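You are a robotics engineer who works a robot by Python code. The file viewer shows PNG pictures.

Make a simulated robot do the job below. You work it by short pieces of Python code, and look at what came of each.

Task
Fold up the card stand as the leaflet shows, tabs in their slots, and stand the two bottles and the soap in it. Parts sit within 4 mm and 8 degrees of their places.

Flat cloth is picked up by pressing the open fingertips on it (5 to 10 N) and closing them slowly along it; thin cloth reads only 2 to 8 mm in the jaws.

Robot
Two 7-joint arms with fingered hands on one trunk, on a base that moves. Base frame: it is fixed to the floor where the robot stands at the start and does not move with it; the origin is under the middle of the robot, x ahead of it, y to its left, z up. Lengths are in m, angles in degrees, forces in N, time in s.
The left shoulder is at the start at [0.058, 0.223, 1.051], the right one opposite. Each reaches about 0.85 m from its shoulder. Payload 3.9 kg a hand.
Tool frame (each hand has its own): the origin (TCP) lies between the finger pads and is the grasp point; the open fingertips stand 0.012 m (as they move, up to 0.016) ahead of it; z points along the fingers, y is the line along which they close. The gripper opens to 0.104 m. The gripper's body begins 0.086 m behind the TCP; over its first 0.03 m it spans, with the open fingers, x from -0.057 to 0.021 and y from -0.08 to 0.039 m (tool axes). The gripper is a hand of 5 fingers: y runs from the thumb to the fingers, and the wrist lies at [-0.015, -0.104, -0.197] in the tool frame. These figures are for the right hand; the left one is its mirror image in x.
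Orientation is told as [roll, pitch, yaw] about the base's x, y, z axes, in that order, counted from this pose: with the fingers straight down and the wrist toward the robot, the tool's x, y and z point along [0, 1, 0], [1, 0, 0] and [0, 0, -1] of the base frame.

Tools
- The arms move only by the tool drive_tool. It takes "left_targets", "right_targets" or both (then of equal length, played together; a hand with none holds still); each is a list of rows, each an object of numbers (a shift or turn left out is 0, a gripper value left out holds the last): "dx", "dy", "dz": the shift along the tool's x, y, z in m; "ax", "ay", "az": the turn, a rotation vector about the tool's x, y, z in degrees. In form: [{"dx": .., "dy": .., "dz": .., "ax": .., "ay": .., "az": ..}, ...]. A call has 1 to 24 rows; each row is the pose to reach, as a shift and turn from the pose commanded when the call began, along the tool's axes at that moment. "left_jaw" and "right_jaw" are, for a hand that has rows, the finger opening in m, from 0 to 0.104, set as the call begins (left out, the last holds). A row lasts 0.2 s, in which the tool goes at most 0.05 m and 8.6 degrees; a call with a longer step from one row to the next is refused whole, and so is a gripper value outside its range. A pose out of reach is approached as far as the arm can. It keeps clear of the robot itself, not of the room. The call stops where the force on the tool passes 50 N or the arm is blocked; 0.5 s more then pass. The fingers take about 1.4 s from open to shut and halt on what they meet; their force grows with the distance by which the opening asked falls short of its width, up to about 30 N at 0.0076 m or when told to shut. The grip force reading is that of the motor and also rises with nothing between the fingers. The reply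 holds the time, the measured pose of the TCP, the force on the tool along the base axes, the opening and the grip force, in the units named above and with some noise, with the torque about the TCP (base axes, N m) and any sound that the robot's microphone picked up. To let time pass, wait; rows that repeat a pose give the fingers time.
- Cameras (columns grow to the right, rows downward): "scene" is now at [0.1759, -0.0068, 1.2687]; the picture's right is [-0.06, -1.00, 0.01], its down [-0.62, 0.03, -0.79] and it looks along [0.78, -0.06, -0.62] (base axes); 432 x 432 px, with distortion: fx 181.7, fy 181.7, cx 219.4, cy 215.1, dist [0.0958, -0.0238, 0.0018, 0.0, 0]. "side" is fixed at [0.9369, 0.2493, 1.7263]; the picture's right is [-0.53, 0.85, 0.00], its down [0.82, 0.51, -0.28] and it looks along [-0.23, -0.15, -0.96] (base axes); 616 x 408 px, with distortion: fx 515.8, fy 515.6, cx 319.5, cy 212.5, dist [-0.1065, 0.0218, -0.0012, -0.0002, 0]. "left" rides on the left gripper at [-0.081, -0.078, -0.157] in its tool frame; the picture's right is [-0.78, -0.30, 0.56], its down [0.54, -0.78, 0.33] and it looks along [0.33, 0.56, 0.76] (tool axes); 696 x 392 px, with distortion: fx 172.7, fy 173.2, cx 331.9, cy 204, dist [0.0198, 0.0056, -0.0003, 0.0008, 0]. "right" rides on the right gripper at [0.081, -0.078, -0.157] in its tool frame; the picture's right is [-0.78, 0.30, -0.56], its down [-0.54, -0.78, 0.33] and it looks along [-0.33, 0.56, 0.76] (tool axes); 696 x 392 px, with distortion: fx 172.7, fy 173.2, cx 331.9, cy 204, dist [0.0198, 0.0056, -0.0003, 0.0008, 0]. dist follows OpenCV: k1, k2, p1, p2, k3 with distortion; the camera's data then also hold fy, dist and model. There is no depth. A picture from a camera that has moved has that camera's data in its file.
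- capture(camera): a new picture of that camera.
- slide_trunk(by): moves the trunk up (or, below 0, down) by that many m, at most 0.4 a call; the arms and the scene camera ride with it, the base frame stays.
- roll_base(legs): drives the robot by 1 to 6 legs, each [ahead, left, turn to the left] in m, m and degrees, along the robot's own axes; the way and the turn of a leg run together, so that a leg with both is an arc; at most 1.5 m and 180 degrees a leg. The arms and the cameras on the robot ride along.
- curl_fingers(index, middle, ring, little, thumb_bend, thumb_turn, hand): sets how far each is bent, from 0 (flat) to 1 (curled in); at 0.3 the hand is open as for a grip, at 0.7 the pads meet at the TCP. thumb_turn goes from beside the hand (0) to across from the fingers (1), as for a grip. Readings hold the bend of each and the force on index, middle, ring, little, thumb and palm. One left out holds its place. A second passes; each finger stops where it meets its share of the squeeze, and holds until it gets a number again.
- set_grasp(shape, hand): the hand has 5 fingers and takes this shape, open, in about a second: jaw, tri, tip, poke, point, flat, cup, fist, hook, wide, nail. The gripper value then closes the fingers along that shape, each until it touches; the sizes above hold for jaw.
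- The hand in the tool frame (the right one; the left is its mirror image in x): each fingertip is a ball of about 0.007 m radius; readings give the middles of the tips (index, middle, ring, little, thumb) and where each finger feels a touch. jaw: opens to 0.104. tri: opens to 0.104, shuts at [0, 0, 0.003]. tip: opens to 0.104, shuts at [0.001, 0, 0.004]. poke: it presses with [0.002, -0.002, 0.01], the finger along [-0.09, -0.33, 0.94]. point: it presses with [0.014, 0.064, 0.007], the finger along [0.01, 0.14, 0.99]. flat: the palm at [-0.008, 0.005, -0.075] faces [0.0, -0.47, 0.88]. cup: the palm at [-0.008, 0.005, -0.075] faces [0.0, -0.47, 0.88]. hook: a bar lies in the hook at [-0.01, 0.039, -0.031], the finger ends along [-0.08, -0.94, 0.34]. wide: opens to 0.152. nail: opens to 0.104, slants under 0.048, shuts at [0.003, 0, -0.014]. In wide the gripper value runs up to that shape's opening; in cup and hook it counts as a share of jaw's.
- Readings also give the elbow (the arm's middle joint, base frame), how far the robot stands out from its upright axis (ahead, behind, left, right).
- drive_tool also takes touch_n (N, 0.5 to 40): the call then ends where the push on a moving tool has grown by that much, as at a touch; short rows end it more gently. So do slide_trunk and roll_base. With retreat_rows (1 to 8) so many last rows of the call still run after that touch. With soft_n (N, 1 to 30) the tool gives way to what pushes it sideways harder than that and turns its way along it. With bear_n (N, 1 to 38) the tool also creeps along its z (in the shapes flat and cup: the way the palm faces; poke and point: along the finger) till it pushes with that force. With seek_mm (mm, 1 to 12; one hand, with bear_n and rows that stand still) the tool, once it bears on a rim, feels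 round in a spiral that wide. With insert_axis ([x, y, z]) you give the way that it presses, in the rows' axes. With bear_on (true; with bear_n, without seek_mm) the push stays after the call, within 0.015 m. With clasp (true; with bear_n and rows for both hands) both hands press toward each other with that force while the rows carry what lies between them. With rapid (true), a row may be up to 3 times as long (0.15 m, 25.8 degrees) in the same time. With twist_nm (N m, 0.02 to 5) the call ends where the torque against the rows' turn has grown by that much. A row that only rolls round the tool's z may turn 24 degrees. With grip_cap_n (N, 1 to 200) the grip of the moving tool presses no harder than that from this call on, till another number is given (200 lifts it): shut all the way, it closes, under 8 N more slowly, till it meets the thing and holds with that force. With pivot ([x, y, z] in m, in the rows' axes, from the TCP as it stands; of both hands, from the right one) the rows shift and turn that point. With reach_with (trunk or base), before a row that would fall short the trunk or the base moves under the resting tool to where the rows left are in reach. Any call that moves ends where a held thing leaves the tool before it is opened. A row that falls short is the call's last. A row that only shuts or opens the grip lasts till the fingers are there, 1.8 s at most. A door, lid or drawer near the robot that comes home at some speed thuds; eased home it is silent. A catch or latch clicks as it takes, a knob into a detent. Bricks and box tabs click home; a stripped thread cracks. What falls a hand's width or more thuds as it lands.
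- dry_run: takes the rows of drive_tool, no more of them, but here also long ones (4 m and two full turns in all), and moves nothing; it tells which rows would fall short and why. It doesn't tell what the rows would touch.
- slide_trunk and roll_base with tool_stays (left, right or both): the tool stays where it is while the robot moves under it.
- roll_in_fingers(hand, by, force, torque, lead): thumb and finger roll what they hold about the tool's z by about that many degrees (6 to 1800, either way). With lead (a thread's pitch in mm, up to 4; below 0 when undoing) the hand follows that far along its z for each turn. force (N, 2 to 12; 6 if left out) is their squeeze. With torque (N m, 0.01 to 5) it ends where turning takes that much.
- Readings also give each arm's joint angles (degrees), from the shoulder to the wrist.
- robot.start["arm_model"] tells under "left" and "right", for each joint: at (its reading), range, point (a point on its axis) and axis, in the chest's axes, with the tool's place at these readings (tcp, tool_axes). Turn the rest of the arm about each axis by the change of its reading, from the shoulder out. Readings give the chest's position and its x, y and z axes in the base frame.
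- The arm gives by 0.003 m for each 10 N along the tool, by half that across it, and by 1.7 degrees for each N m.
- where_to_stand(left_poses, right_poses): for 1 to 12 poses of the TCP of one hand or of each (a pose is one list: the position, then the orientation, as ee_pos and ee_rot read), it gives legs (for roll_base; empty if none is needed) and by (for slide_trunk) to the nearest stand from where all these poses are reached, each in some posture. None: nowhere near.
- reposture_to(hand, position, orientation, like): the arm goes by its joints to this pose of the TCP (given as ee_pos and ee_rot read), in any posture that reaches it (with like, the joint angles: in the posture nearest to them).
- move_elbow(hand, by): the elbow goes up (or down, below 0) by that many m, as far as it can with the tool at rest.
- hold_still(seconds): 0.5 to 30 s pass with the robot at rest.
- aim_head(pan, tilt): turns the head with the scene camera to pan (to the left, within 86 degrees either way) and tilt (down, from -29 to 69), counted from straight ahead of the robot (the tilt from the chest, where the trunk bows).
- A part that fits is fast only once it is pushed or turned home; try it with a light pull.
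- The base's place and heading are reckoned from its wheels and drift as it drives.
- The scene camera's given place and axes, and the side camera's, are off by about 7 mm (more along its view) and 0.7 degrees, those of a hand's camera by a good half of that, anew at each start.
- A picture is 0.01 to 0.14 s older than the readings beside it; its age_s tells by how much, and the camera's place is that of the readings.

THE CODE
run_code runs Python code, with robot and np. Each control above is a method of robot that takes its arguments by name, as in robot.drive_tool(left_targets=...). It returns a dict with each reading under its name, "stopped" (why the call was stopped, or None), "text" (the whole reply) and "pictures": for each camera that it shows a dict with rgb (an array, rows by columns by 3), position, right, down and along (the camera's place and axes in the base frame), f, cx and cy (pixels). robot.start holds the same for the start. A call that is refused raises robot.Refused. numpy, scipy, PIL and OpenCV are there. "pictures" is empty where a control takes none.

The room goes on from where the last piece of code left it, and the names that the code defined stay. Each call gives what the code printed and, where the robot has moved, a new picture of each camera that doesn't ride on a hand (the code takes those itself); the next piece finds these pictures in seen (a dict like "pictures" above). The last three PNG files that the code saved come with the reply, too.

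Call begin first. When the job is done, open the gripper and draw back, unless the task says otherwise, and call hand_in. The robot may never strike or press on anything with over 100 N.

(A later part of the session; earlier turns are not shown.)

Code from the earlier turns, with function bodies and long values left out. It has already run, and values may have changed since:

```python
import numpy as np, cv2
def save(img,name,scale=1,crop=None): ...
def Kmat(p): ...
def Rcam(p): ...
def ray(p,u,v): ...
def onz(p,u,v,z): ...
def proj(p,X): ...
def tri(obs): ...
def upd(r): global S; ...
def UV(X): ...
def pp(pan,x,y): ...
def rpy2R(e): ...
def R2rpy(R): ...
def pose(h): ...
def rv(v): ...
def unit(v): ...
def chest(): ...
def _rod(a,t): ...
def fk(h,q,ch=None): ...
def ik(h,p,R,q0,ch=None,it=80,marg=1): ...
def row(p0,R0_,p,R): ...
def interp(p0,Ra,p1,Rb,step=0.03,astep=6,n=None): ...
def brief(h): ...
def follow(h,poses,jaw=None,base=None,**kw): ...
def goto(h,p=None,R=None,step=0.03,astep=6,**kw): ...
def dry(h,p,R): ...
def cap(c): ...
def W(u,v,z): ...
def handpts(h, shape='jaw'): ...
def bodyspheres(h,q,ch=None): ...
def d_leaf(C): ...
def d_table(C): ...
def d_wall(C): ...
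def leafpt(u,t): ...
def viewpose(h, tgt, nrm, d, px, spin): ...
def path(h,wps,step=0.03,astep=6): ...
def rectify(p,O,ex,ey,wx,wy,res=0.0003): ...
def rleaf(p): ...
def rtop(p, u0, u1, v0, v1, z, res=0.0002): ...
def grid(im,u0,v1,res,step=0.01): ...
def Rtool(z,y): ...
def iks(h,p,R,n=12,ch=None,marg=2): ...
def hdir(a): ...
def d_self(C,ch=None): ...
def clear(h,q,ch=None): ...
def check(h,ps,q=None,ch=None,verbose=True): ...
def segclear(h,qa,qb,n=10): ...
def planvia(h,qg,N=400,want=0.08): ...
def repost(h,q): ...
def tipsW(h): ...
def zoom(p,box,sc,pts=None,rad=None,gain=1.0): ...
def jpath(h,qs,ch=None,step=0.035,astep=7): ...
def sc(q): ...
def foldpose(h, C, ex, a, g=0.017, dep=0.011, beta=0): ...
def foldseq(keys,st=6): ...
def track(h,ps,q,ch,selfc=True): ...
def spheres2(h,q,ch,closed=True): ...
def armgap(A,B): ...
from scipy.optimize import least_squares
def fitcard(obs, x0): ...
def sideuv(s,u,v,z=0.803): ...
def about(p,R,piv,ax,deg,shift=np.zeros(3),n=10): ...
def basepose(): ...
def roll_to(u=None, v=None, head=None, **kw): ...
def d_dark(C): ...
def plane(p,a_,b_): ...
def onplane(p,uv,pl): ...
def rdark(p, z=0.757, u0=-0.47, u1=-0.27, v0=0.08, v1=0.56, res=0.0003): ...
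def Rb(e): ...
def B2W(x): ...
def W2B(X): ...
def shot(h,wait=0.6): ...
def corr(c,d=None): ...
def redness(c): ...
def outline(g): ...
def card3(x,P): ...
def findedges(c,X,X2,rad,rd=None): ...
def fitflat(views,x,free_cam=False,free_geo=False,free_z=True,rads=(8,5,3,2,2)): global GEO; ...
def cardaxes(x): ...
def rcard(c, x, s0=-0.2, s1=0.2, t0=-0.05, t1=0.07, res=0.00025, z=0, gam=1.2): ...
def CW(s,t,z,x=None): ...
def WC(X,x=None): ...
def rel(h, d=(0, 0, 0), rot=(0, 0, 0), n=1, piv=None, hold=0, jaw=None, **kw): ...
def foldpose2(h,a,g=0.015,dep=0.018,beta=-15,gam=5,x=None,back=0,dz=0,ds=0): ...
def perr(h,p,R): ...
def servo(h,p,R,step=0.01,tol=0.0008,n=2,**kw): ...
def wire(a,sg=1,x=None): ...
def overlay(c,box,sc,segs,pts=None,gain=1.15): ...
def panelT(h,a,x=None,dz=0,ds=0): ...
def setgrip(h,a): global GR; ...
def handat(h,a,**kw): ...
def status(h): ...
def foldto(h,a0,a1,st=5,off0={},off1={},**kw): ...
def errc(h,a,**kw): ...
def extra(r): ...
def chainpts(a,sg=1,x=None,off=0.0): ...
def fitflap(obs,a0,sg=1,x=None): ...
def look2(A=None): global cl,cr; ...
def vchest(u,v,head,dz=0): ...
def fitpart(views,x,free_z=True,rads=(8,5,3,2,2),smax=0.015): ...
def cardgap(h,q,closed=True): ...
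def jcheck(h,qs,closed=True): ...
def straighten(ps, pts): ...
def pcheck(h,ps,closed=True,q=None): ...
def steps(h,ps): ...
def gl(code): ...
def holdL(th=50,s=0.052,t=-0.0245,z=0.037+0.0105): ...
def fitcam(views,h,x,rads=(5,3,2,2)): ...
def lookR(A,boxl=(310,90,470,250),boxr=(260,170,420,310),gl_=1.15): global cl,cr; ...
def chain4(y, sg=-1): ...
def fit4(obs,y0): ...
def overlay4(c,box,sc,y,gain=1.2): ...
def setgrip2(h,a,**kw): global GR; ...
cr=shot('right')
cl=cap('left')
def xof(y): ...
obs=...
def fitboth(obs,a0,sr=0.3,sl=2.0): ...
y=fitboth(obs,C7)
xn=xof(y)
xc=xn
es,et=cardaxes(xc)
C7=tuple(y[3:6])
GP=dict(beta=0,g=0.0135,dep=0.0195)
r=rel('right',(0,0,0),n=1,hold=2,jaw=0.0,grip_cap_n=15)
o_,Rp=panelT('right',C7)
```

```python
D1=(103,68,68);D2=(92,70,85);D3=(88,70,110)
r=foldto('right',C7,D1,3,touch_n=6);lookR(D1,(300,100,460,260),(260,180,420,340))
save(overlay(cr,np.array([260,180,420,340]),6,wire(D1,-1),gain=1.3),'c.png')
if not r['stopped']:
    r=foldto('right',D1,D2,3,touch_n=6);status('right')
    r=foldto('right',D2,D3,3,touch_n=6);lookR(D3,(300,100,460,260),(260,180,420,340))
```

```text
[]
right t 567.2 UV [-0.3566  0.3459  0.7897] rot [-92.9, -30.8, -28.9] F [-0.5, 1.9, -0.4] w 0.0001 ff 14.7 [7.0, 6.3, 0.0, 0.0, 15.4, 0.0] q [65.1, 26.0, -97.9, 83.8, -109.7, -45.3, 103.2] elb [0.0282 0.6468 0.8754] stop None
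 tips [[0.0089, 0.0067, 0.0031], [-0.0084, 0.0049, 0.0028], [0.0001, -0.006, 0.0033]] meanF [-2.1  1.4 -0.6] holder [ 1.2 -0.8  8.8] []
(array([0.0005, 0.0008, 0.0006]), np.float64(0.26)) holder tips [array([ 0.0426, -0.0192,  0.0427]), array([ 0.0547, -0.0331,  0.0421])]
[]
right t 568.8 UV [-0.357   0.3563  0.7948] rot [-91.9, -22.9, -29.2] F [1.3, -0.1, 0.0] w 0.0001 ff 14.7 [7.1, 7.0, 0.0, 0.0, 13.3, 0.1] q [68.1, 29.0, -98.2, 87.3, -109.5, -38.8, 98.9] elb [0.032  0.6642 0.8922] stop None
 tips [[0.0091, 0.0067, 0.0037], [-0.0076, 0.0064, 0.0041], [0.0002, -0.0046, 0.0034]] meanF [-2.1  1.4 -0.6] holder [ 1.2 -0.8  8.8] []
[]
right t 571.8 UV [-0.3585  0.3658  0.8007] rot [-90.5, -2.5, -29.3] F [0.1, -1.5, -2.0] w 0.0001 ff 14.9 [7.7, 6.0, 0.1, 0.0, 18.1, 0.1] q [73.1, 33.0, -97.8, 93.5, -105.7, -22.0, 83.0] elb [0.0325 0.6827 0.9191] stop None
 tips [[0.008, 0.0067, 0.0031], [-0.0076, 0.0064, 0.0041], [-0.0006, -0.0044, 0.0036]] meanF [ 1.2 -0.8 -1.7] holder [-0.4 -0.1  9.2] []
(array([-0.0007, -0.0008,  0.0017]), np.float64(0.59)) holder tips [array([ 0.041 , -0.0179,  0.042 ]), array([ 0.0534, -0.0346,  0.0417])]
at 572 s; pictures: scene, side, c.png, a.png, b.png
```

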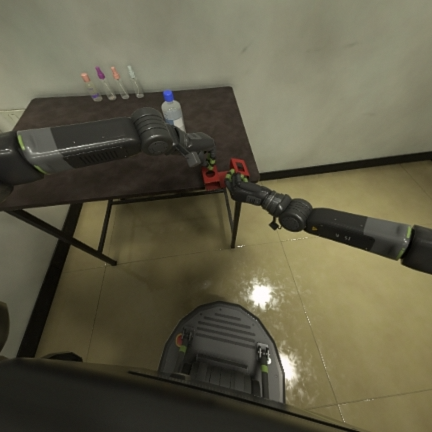

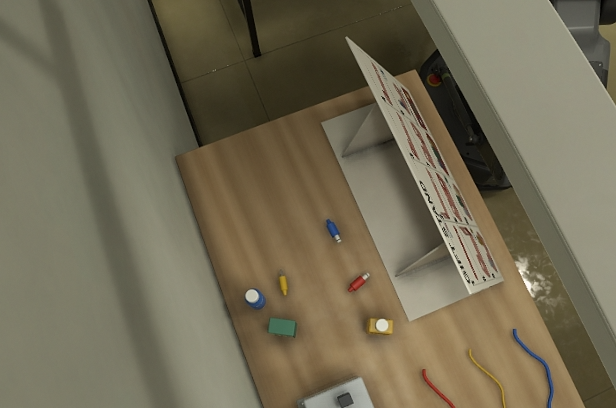

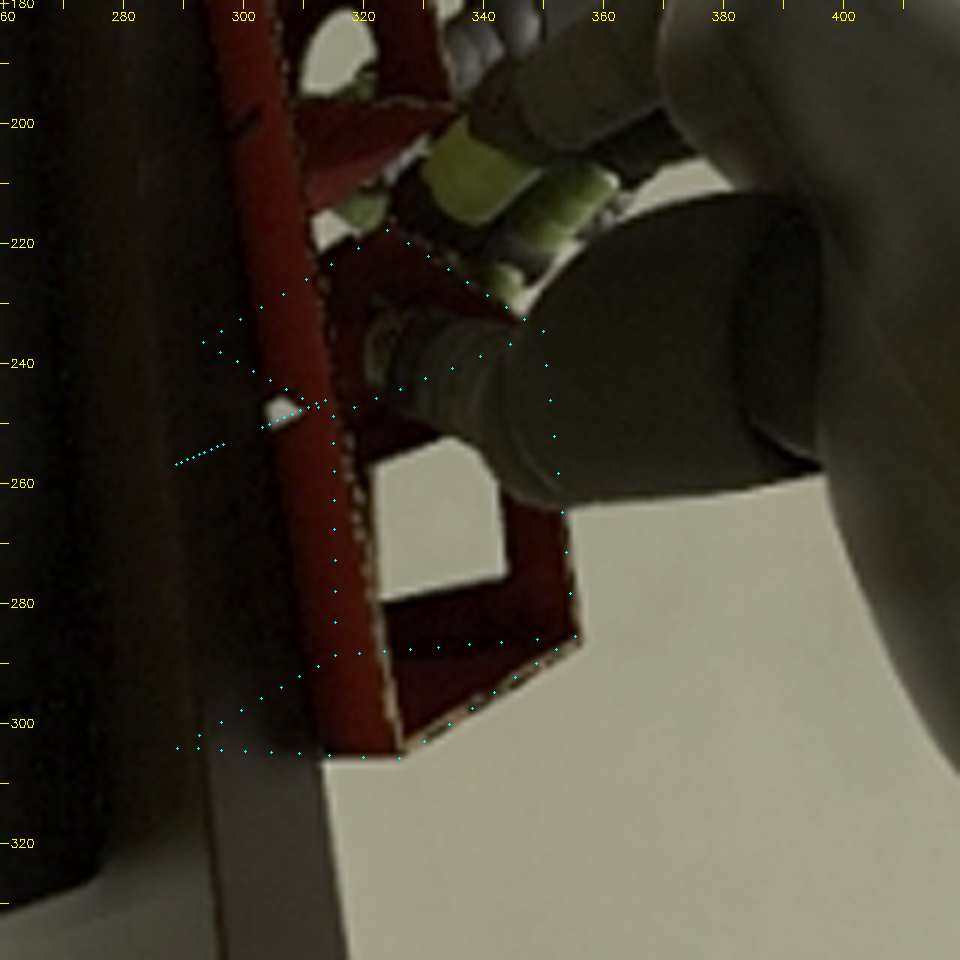

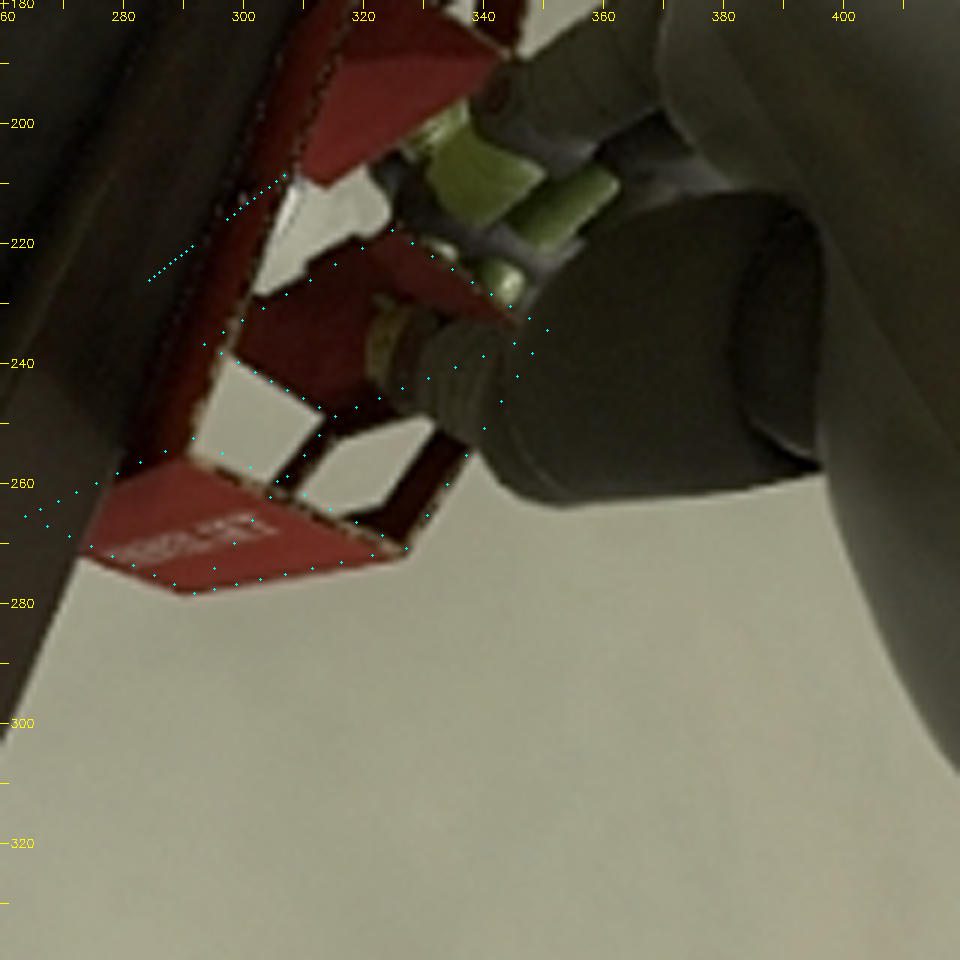

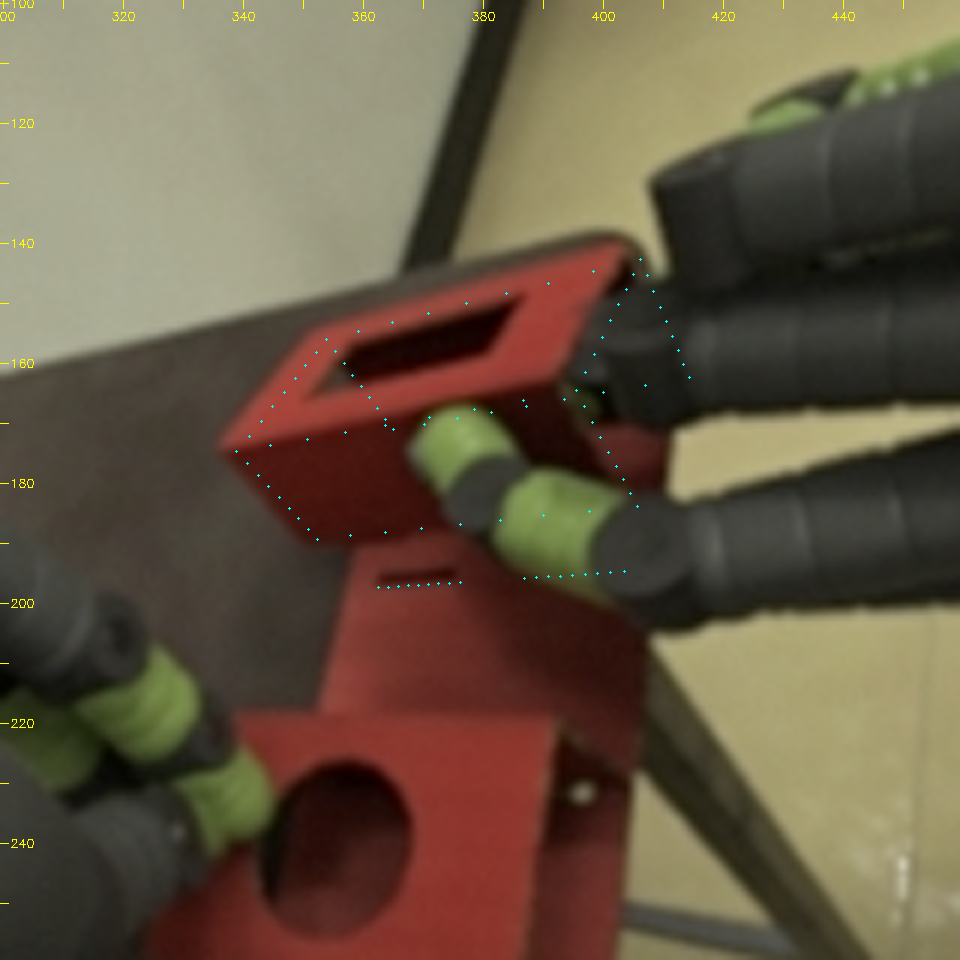

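```python
D4=(90,80,97)
def look3(A):
    global cr,cl
    cr=shot('right');cl=cap('left');cl['hand']='left';status('right');print('tcp',WC(pose('right')[0]).round(4),errc('right',A))
    save(overlay(cr,np.array([270,185,360,290]),9,wire(A,-1),gain=1.6),'a.png')
    save(zoom(corr(cl),(340,170,410,215),14,gain=1.6),'b.png')
r=foldto('right',D3,D4,3,touch_n=6);look3(D4)
save(overlay(cl,np.array([330,130,420,220]),10,wire(D4,-1),gain=1.5),'c.png')
```

```text
[]
right t 576.1 UV [-0.3564  0.3616  0.7894] rot [-90.4, -2.5, -29.1] F [-0.9, 1.9, 0.1] w 0.0001 ff 15.0 [7.4, 5.7, 0.2, 0.1, 15.0, 0.1] q [72.2, 32.0, -98.3, 92.4, -106.2, -22.8, 82.8] elb [0.0338 0.6782 0.919 ] stop None
 tips [[0.0089, 0.0061, 0.0036], [-0.0079, 0.0062, 0.0031], [-0.0008, -0.0065, 0.0027]] meanF [-2.3  0.9  0.1] holder [0.7 0.7 8.5] []
tcp [-0.0256  0.0203  0.0296] (array([-0.0008,  0.0013,  0.0001]), np.float64(0.6))
at 576 s; pictures: scene, side, a.png, b.png, c.png
```

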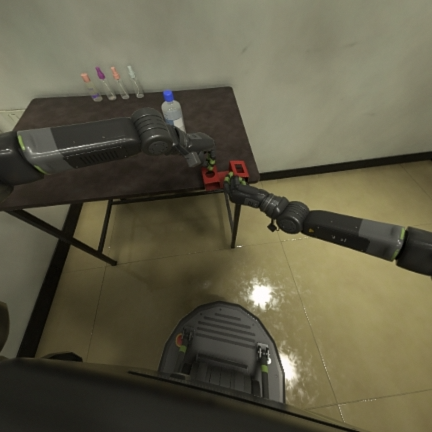

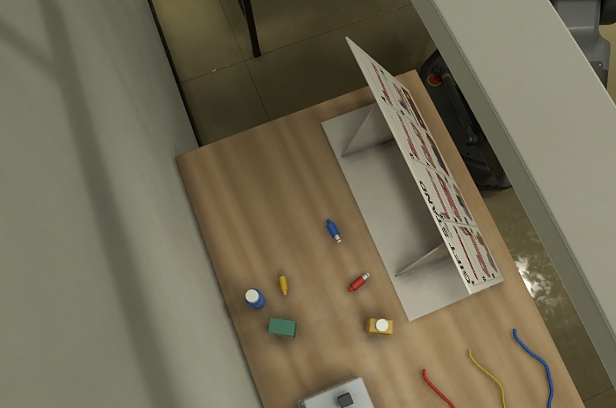

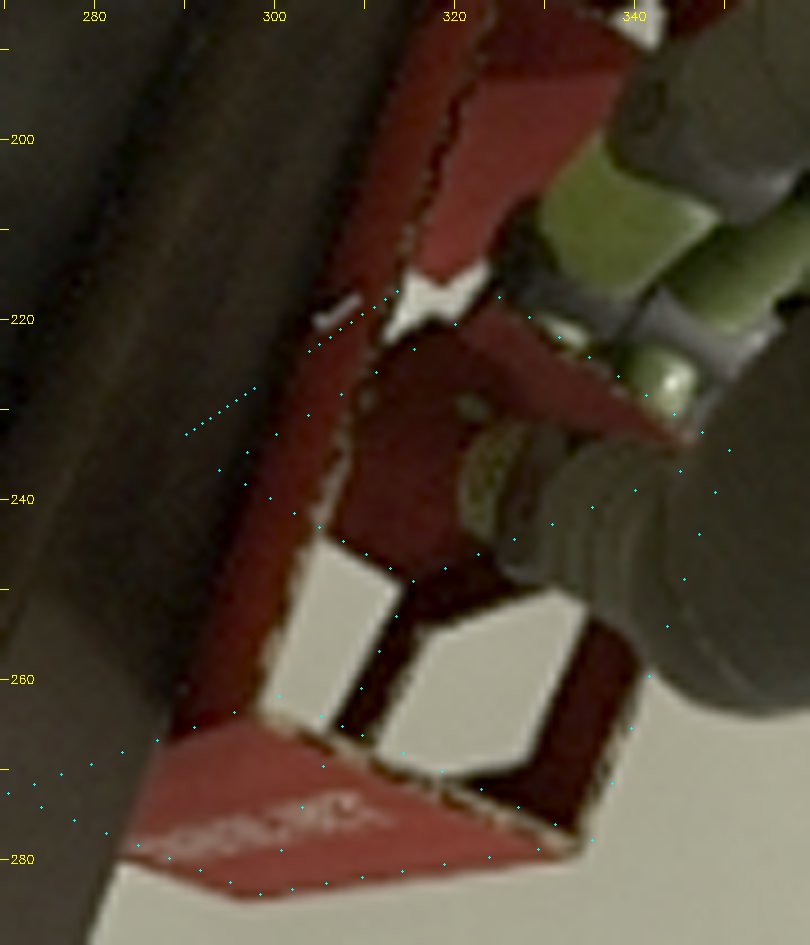

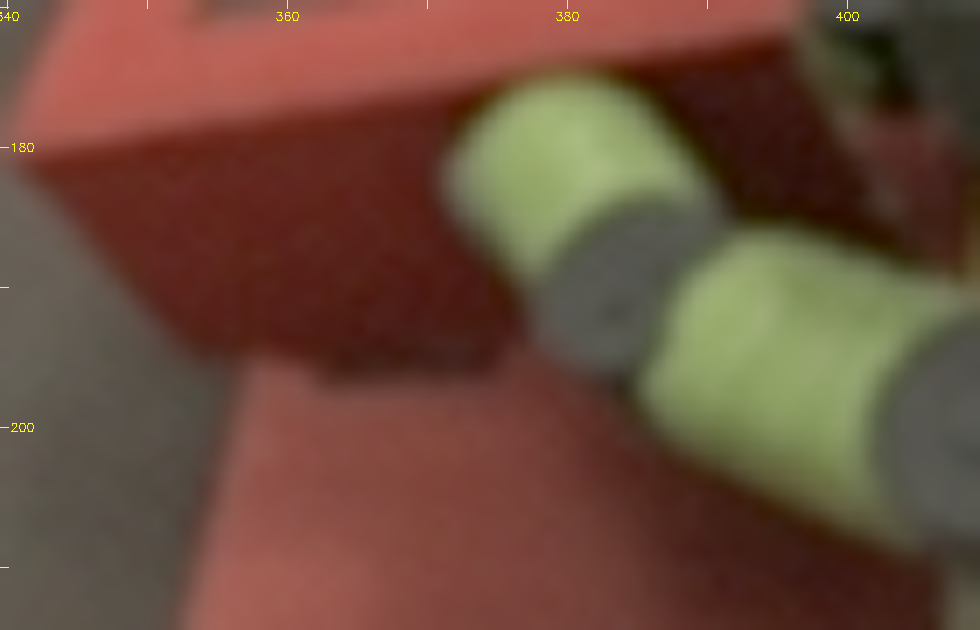

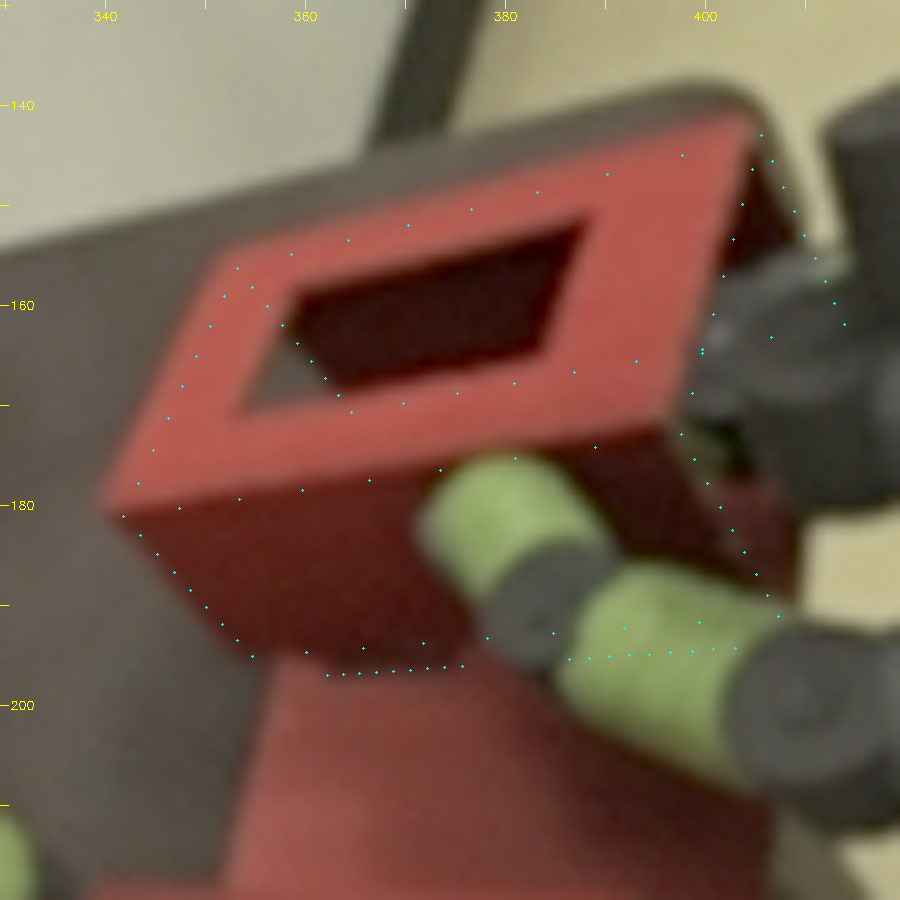

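```python
def onT(c,uv,t=0.036):
    c2=corr(c);d=ray(c2,*uv);o=WC(c2['position']);dd=np.array([d@es,d@et,d[2]]);return (o+dd*(t-o[1])/dd[1])
for nm,uv in[('c1',(298.3,263.7)),('c2',(334,279)),('tip',(324,217.5)),('c3ish',(345,232.5)),('rwall bot',(320.3,193)),('base mid',(310,228)),('base',(324,186))]:print(nm,onT(cr,uv).round(4))
print(WC(corr(cr)['position']),WC(corr(cl)['position']))
save(zoom(corr(cr),(295,180,355,250),14,gain=2.0),'a.png')
```

```text
Traceback (most recent call last):
  File "code147", line 3, in <module>
    for nm,uv in[('c1',(298.3,263.7)),('c2',(334,279)),('tip',(324,217.5)),('c3ish',(345,232.5)),('rwall bot',(320.3,193)),('base mid',(310,228)),('base',(324,186))]:print(nm,onT(cr,uv).round(4))
                                                                                                                                                                               ~~~^^^^^^^
  File "code147", line 2, in onT
    c2=corr(c);d=ray(c2,*uv);o=WC(c2['position']);dd=np.array([d@es,d@et,d[2]]);return (o+dd*(t-o[1])/dd[1])
                                                                         ~^^^
IndexError: tuple index out of range
at 576 s; pictures: none, as the robot has not moved
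```

```python
def onT(c,uv,t=0.036):
    o,d=ray(corr(c),*uv);o=WC(o);dd=np.array([d@es,d@et,d[2]]);return (o+dd*(t-o[1])/dd[1])
for nm,uv in[('c1',(298.3,263.7)),('c2',(334,279)),('tip',(324,217.5)),('c3ish',(345,232.5)),('rwall bot',(320.3,193)),('base mid',(310,228)),('base',(324,186))]:print(nm,onT(cr,uv).round(4))
print(WC(corr(cr)['position']),WC(corr(cl)['position']))
save(zoom(corr(cr),(295,180,355,250),14,gain=2.0),'a.png')
```

```text
c1 [-0.0739  0.036  -0.0023]
c2 [-0.0733  0.036   0.0336]
tip [-0.0235  0.036   0.0076]
c3ish [-0.026   0.036   0.0356]
rwall bot [ 0.0008  0.036  -0.0047]
base mid [-0.0412  0.036  -0.0028]
base [ 0.0122  0.036  -0.0034]
[-0.115   0.1667 -0.0544] [0.0867 0.0991 0.1891]
at 576 s; pictures: a.png
```

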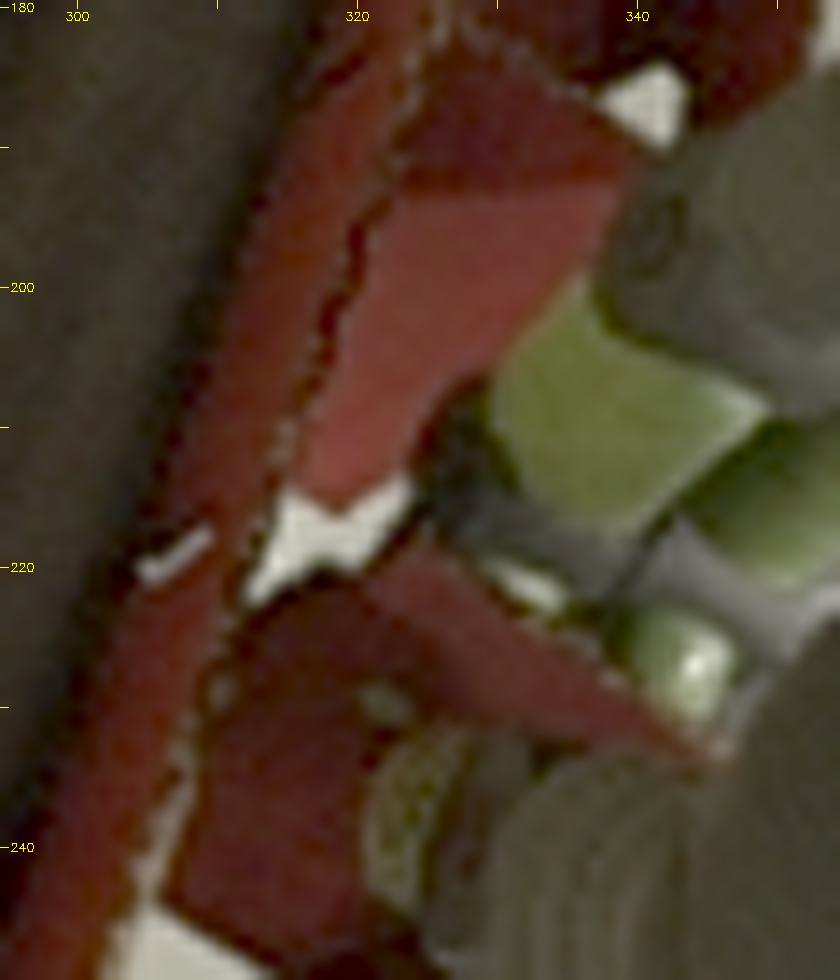

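```python
D5=(90,86,93);o5=dict(ds=0.0012,dz=0)
r=foldto('right',D4,D5,2,off1=o5,touch_n=5);look3(D5)
save(zoom(corr(cr),(295,175,365,285),9,gain=2.0),'a.png')
```

```text
[]
right t 578.2 UV [-0.3588  0.3615  0.7828] rot [-89.9, -1.3, -29.8] F [0.2, 2.4, 0.2] w 0.0001 ff 14.9 [7.2, 5.9, 0.0, 0.0, 14.8, 0.0] q [71.4, 31.8, -97.4, 92.1, -105.0, -21.3, 80.5] elb [0.0315 0.6788 0.9107] stop None
 tips [[0.0089, 0.0061, 0.0036], [-0.0079, 0.0062, 0.0031], [-0.0008, -0.0065, 0.0027]] meanF [-1.6  1.3  0.2] holder [ 0.8 -0.4  8.5] []
tcp [-0.0256  0.0179  0.023 ] (array([-0.0008, -0.0011, -0.0016]), np.float64(0.52))
at 578 s; pictures: scene, side, b.png, a.png
```

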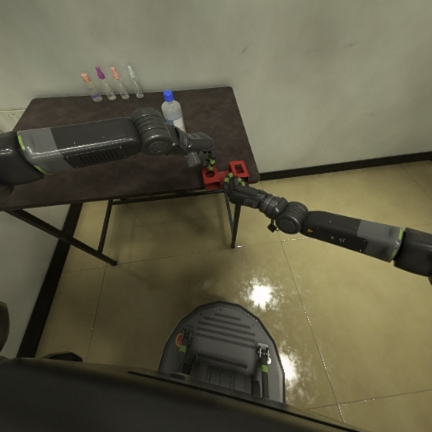

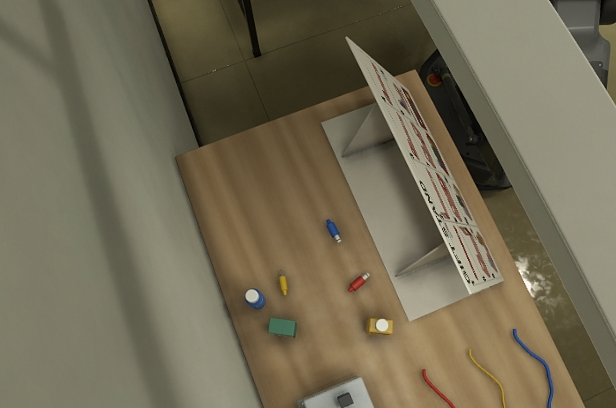

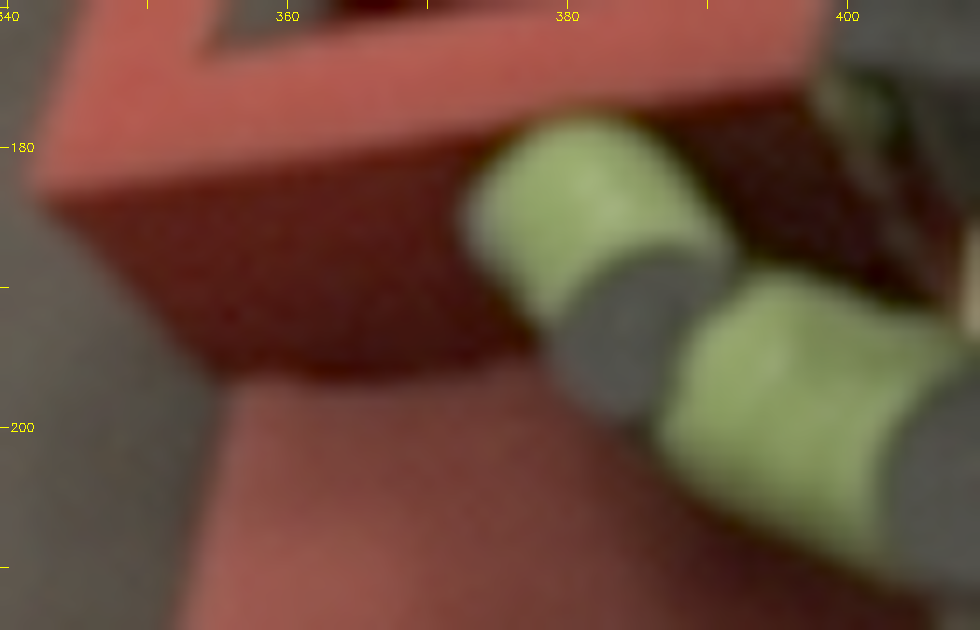

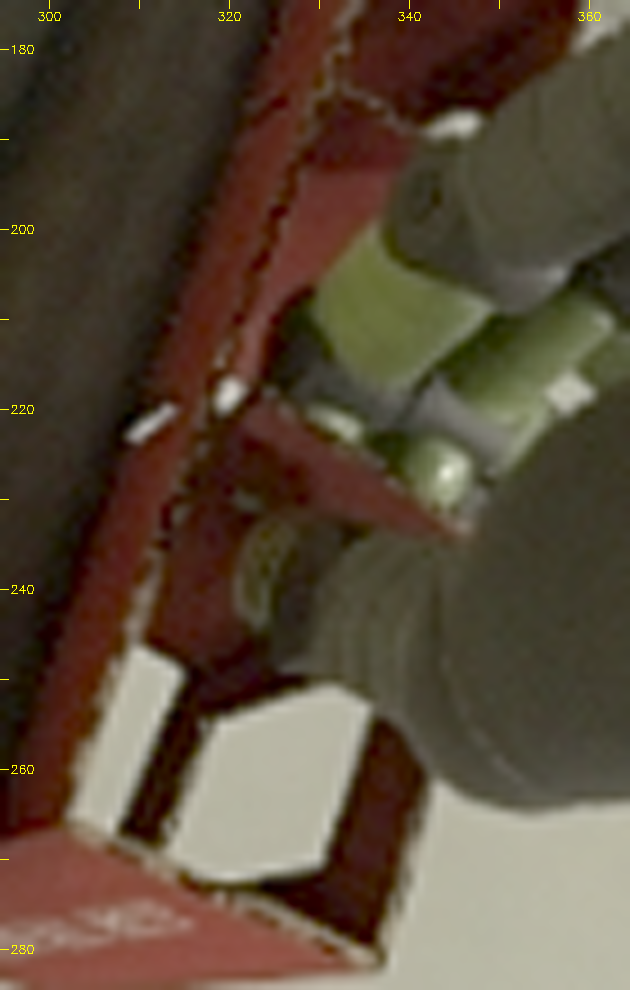

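```python
for nm,uv in[('c1',(301.7,265.7)),('c2',(336.3,281.3)),('tip',(324,217.5)),('rwall bot',(331.5,184.3)),('base',(318.7,215))]:print(nm,onT(cr,uv).round(4))
print('slot',onT(cr,(311.5,221.5),0.023).round(4),onT(cr,(311.5,221.5),0.025).round(4))
```

```text
c1 [-0.0755  0.036  -0.0035]
c2 [-0.0747  0.036   0.0316]
tip [-0.0252  0.036   0.0017]
rwall bot [ 0.0186  0.036  -0.0024]
base [-0.026   0.036  -0.0044]
slot [-0.0284  0.023  -0.0042] [-0.0296  0.025  -0.0049]
at 578 s; pictures: none, as the robot has not moved
```

```python
o_,_=panelT('right',D5,**o5)
r=rel('right',-es*0.0012+et*0.0005,rot=et*3,piv=o_,n=3,hold=2,touch_n=5);extra(r);look3(D5)
save(zoom(corr(cr),(295,175,365,285),9,gain=2.0),'a.png')
```

```text
[]
right t 579.9 UV [-0.3601  0.3617  0.7844] rot [-89.8, 1.8, -29.7] F [0.5, 0.5, 0.9] w 0.0001 ff 14.7 [7.5, 6.8, 0.1, 0.0, 13.8, 0.1] q [71.5, 32.2, -96.7, 92.7, -104.2, -18.6, 77.3] elb [0.0318 0.6789 0.9127] stop None
 tips [[0.0081, 0.0059, 0.0034], [-0.0076, 0.0064, 0.0045], [-0.0008, -0.0065, 0.0027]] meanF [0.4 0.5 0.4] holder [ 0.1 -0.1  8.3] []
tcp [-0.0257  0.0166  0.0246] (array([-0.001 , -0.0024,  0.    ]), np.float64(2.83))
at 580 s; pictures: scene, side, b.png, a.png
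```

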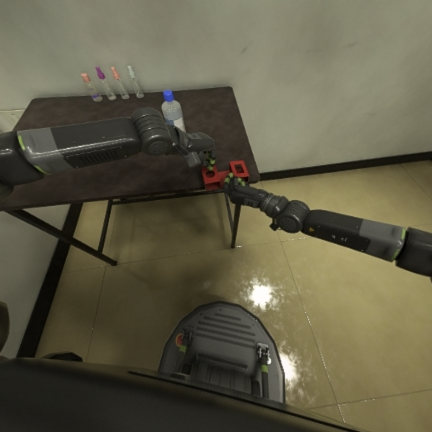

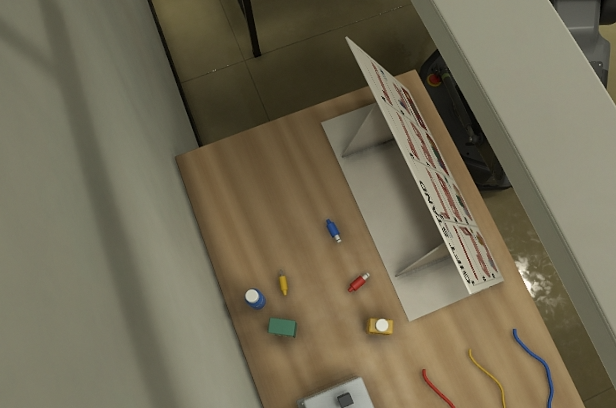

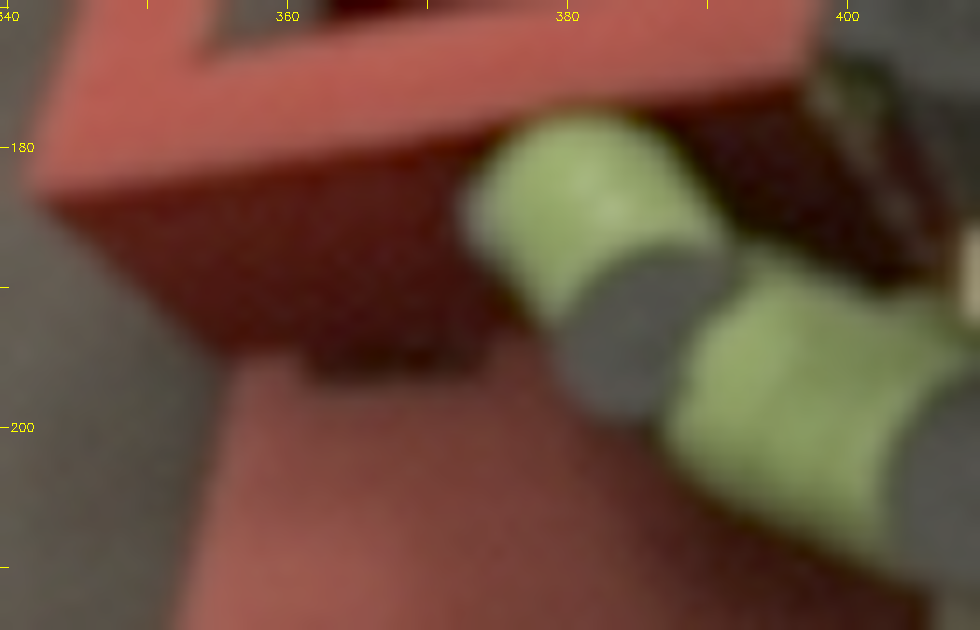

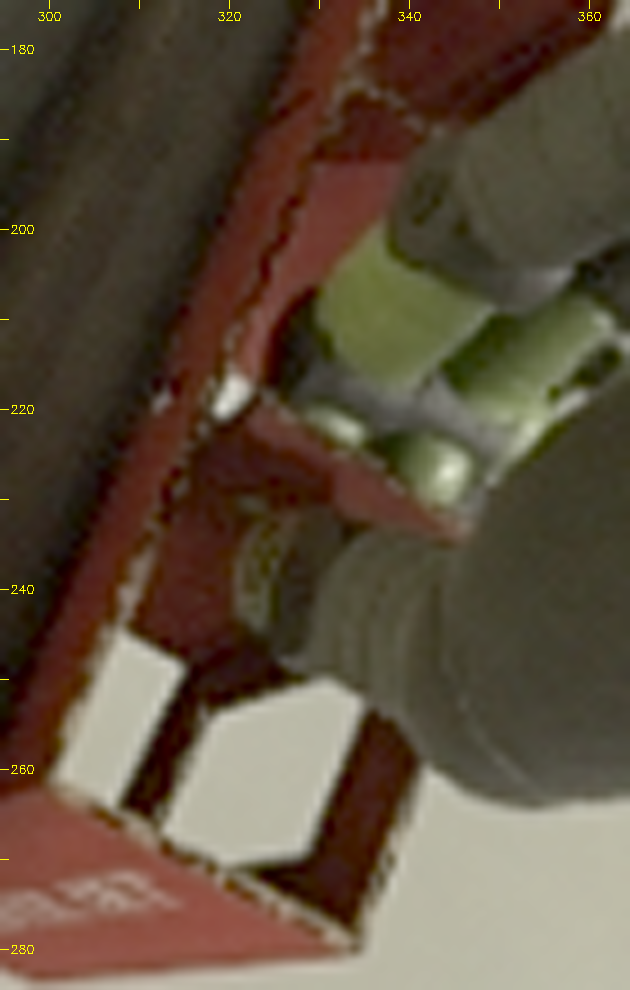

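```python
for nm,uv in[('c1',(300,261)),('c2',(334.3,279.5)),('tip',(323.7,218)),('rwall bot',(333.7,184.3)),('base',(319.3,215))]:print(nm,onT(cr,uv).round(4))
r=rel('right',np.array([0,0,-0.003]),n=4,hold=2,touch_n=5);extra(r);look3((90,90,90))
save(zoom(corr(cr),(295,175,365,285),9,gain=2.0),'a.png')
```

```text
c1 [-0.0748  0.036  -0.0037]
c2 [-0.0742  0.036   0.0316]
tip [-0.0277  0.036   0.0016]
rwall bot [ 0.0184  0.036  -0.0022]
base [-0.0278  0.036  -0.0038]
[]
right t 581.9 UV [-0.3588  0.3622  0.7803] rot [-89.8, 1.8, -29.7] F [0.2, 1.0, -0.1] w 0.0001 ff 14.8 [7.4, 6.4, 0.1, 0.1, 13.8, 0.0] q [71.3, 32.1, -96.8, 92.5, -104.4, -18.9, 77.4] elb [0.0341 0.6796 0.9104] stop None
 tips [[0.0081, 0.0059, 0.0034], [-0.0076, 0.0064, 0.0045], [-0.0008, -0.0065, 0.0027]] meanF [-0.2  0.  -0.1] holder [ 0.6 -0.2  8.8] []
tcp [-0.0263  0.0179  0.0205] (array([-0.0014, -0.0011, -0.0007]), np.float64(1.84))
at 582 s; pictures: scene, side, b.png, a.png
```

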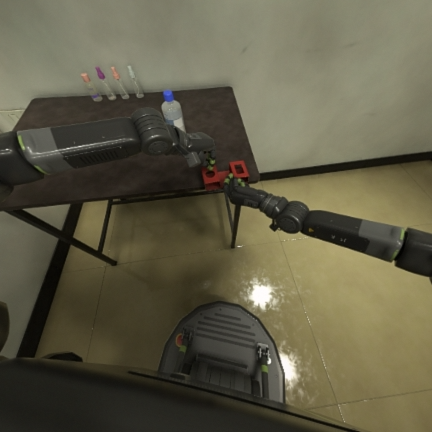

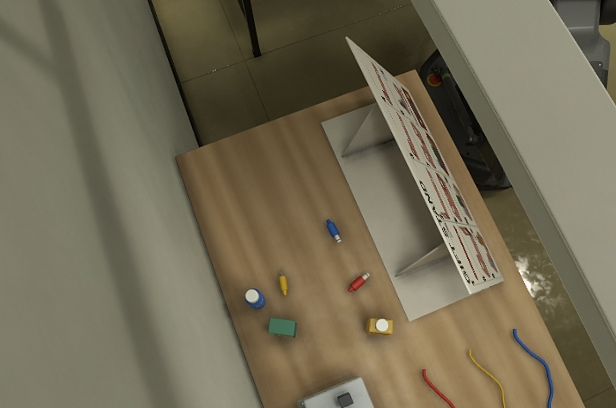

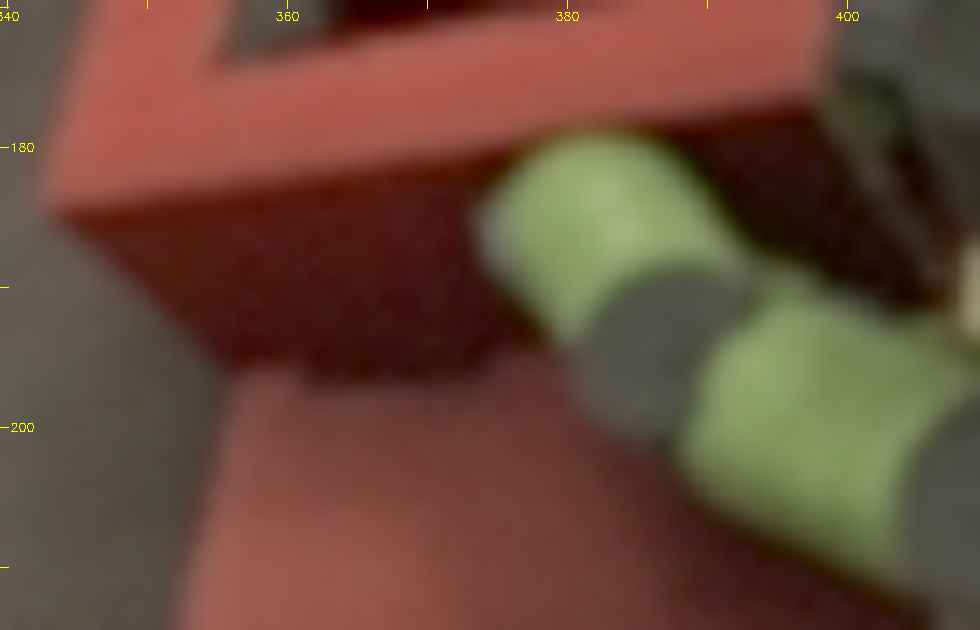

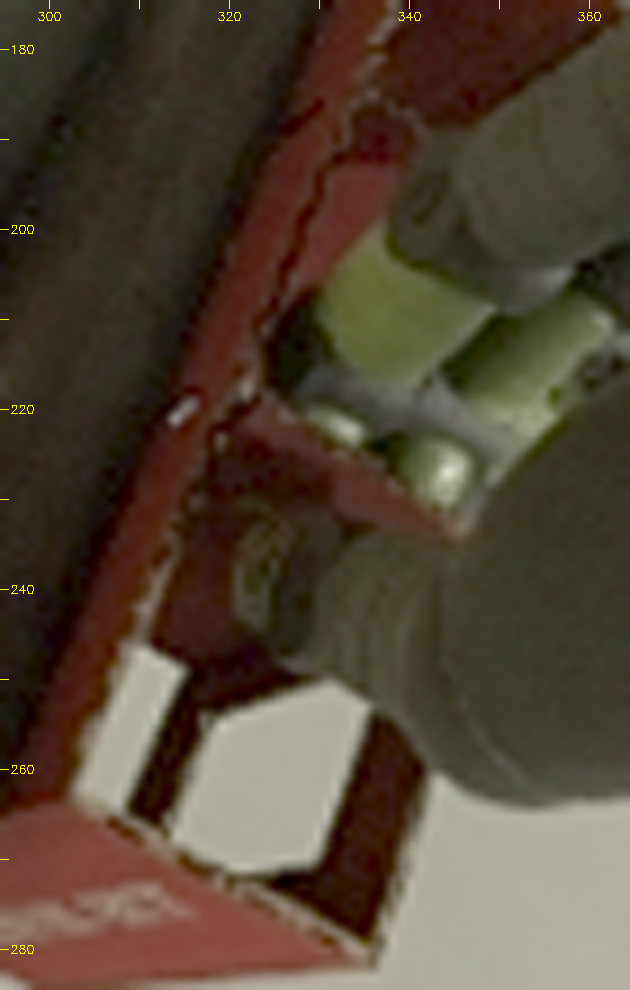

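```python
r=rel('right',np.array([0,0,-0.0027]),n=4,hold=3,touch_n=7);extra(r);look3((90,90,90))
save(zoom(corr(cr),(295,175,365,285),9,gain=2.0),'a.png')
```

```text
['heard: click, click']
right t 584.3 UV [-0.3586  0.3621  0.7793] rot [-89.9, 1.8, -29.7] F [-0.3, 0.4, 2.7] w 0.0001 ff 14.8 [7.4, 6.1, 0.0, 0.1, 14.2, 0.0] q [71.3, 31.9, -97.1, 92.1, -104.7, -19.3, 77.7] elb [0.0338 0.6781 0.9102] stop None
 tips [[0.0081, 0.0059, 0.0034], [-0.0076, 0.0064, 0.0045], [-0.0008, -0.0065, 0.0027]] meanF [-0.6  0.   2.7] holder [ 0.2 -0.1  9. ] []
tcp [-0.0262  0.0181  0.0195] (array([-0.0013, -0.0009, -0.0017]), np.float64(1.83))
at 585 s; pictures: scene, side, b.png, a.png
```

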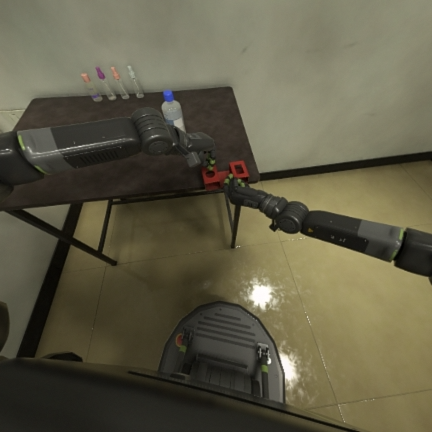

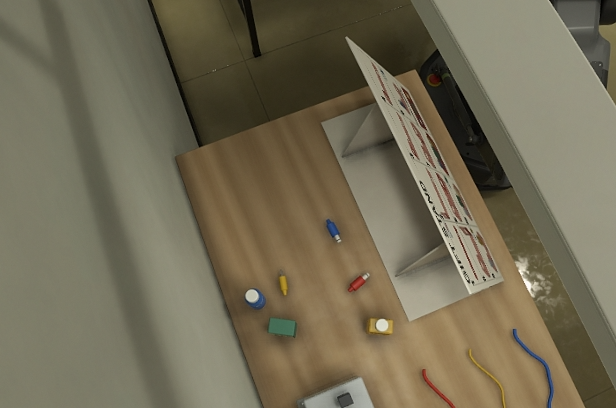

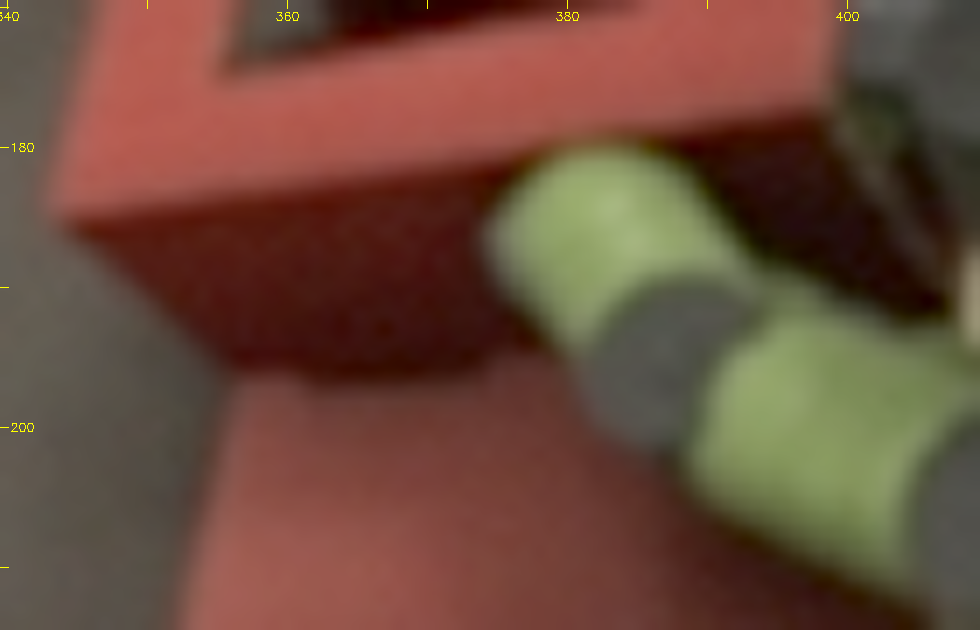

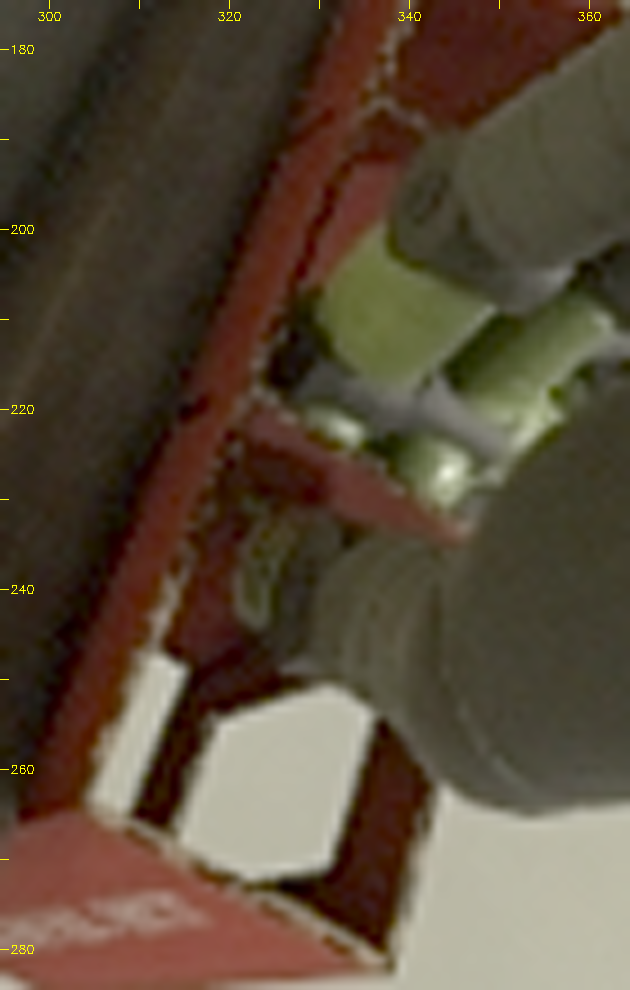

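```python
r=rel('right',np.array([0,0,-0.0013]),n=3,hold=3,touch_n=7);extra(r);status('right')
r=rel('right',(0,0,0),n=1,hold=3,jaw=0.012);extra(r);look3((90,90,90));print([WC(p_).round(4) for p_ in tipsW('right')[[0,1,4]]])
save(zoom(corr(cr),(295,175,365,285),9,gain=2.0),'a.png')
```

```text
[]
right t 588.0 UV [-0.3588  0.362   0.7792] rot [-90.0, 1.8, -29.7] F [0.2, 1.9, 4.2] w 0.0001 ff 14.9 [7.4, 5.9, 0.1, 0.0, 14.2, 0.0] q [71.4, 31.8, -97.3, 91.9, -104.9, -19.5, 78.0] elb [0.0328 0.6763 0.9112] stop None
 tips [[0.0081, 0.0059, 0.0034], [-0.0082, 0.0065, 0.0035], [-0.0008, -0.0065, 0.0027]] meanF [-0.7  1.7  3.7] holder [ 0.3 -0.4  8.1] []
[]
right t 591.5 UV [-0.3611  0.3617  0.7802] rot [-89.8, 1.8, -29.7] F [0.9, 0.3, -0.7] w 0.0128 ff 0.1 [0.0, 0.0, 0.0, 0.1, 0.0, 0.0] q [71.4, 31.8, -97.1, 92.0, -104.7, -19.2, 77.8] elb [0.0336 0.6778 0.914 ] stop None
 tips [[0.0088, 0.0133, 0.0023], [-0.0083, 0.0131, 0.0036], [0.0003, -0.0136, 0.0026]] meanF [-0.   0.1 -0.2] holder [ 0.3 -0.3  8.6] []
tcp [-0.0258  0.0157  0.0204] (array([-0.001 , -0.0034, -0.0008]), np.float64(1.84))
[array([-0.0127,  0.0145,  0.0112]), array([-0.0122,  0.0132,  0.0283]), array([-0.0392,  0.0119,  0.0206])]
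at 592 s; pictures: scene, side, b.png, a.png
```

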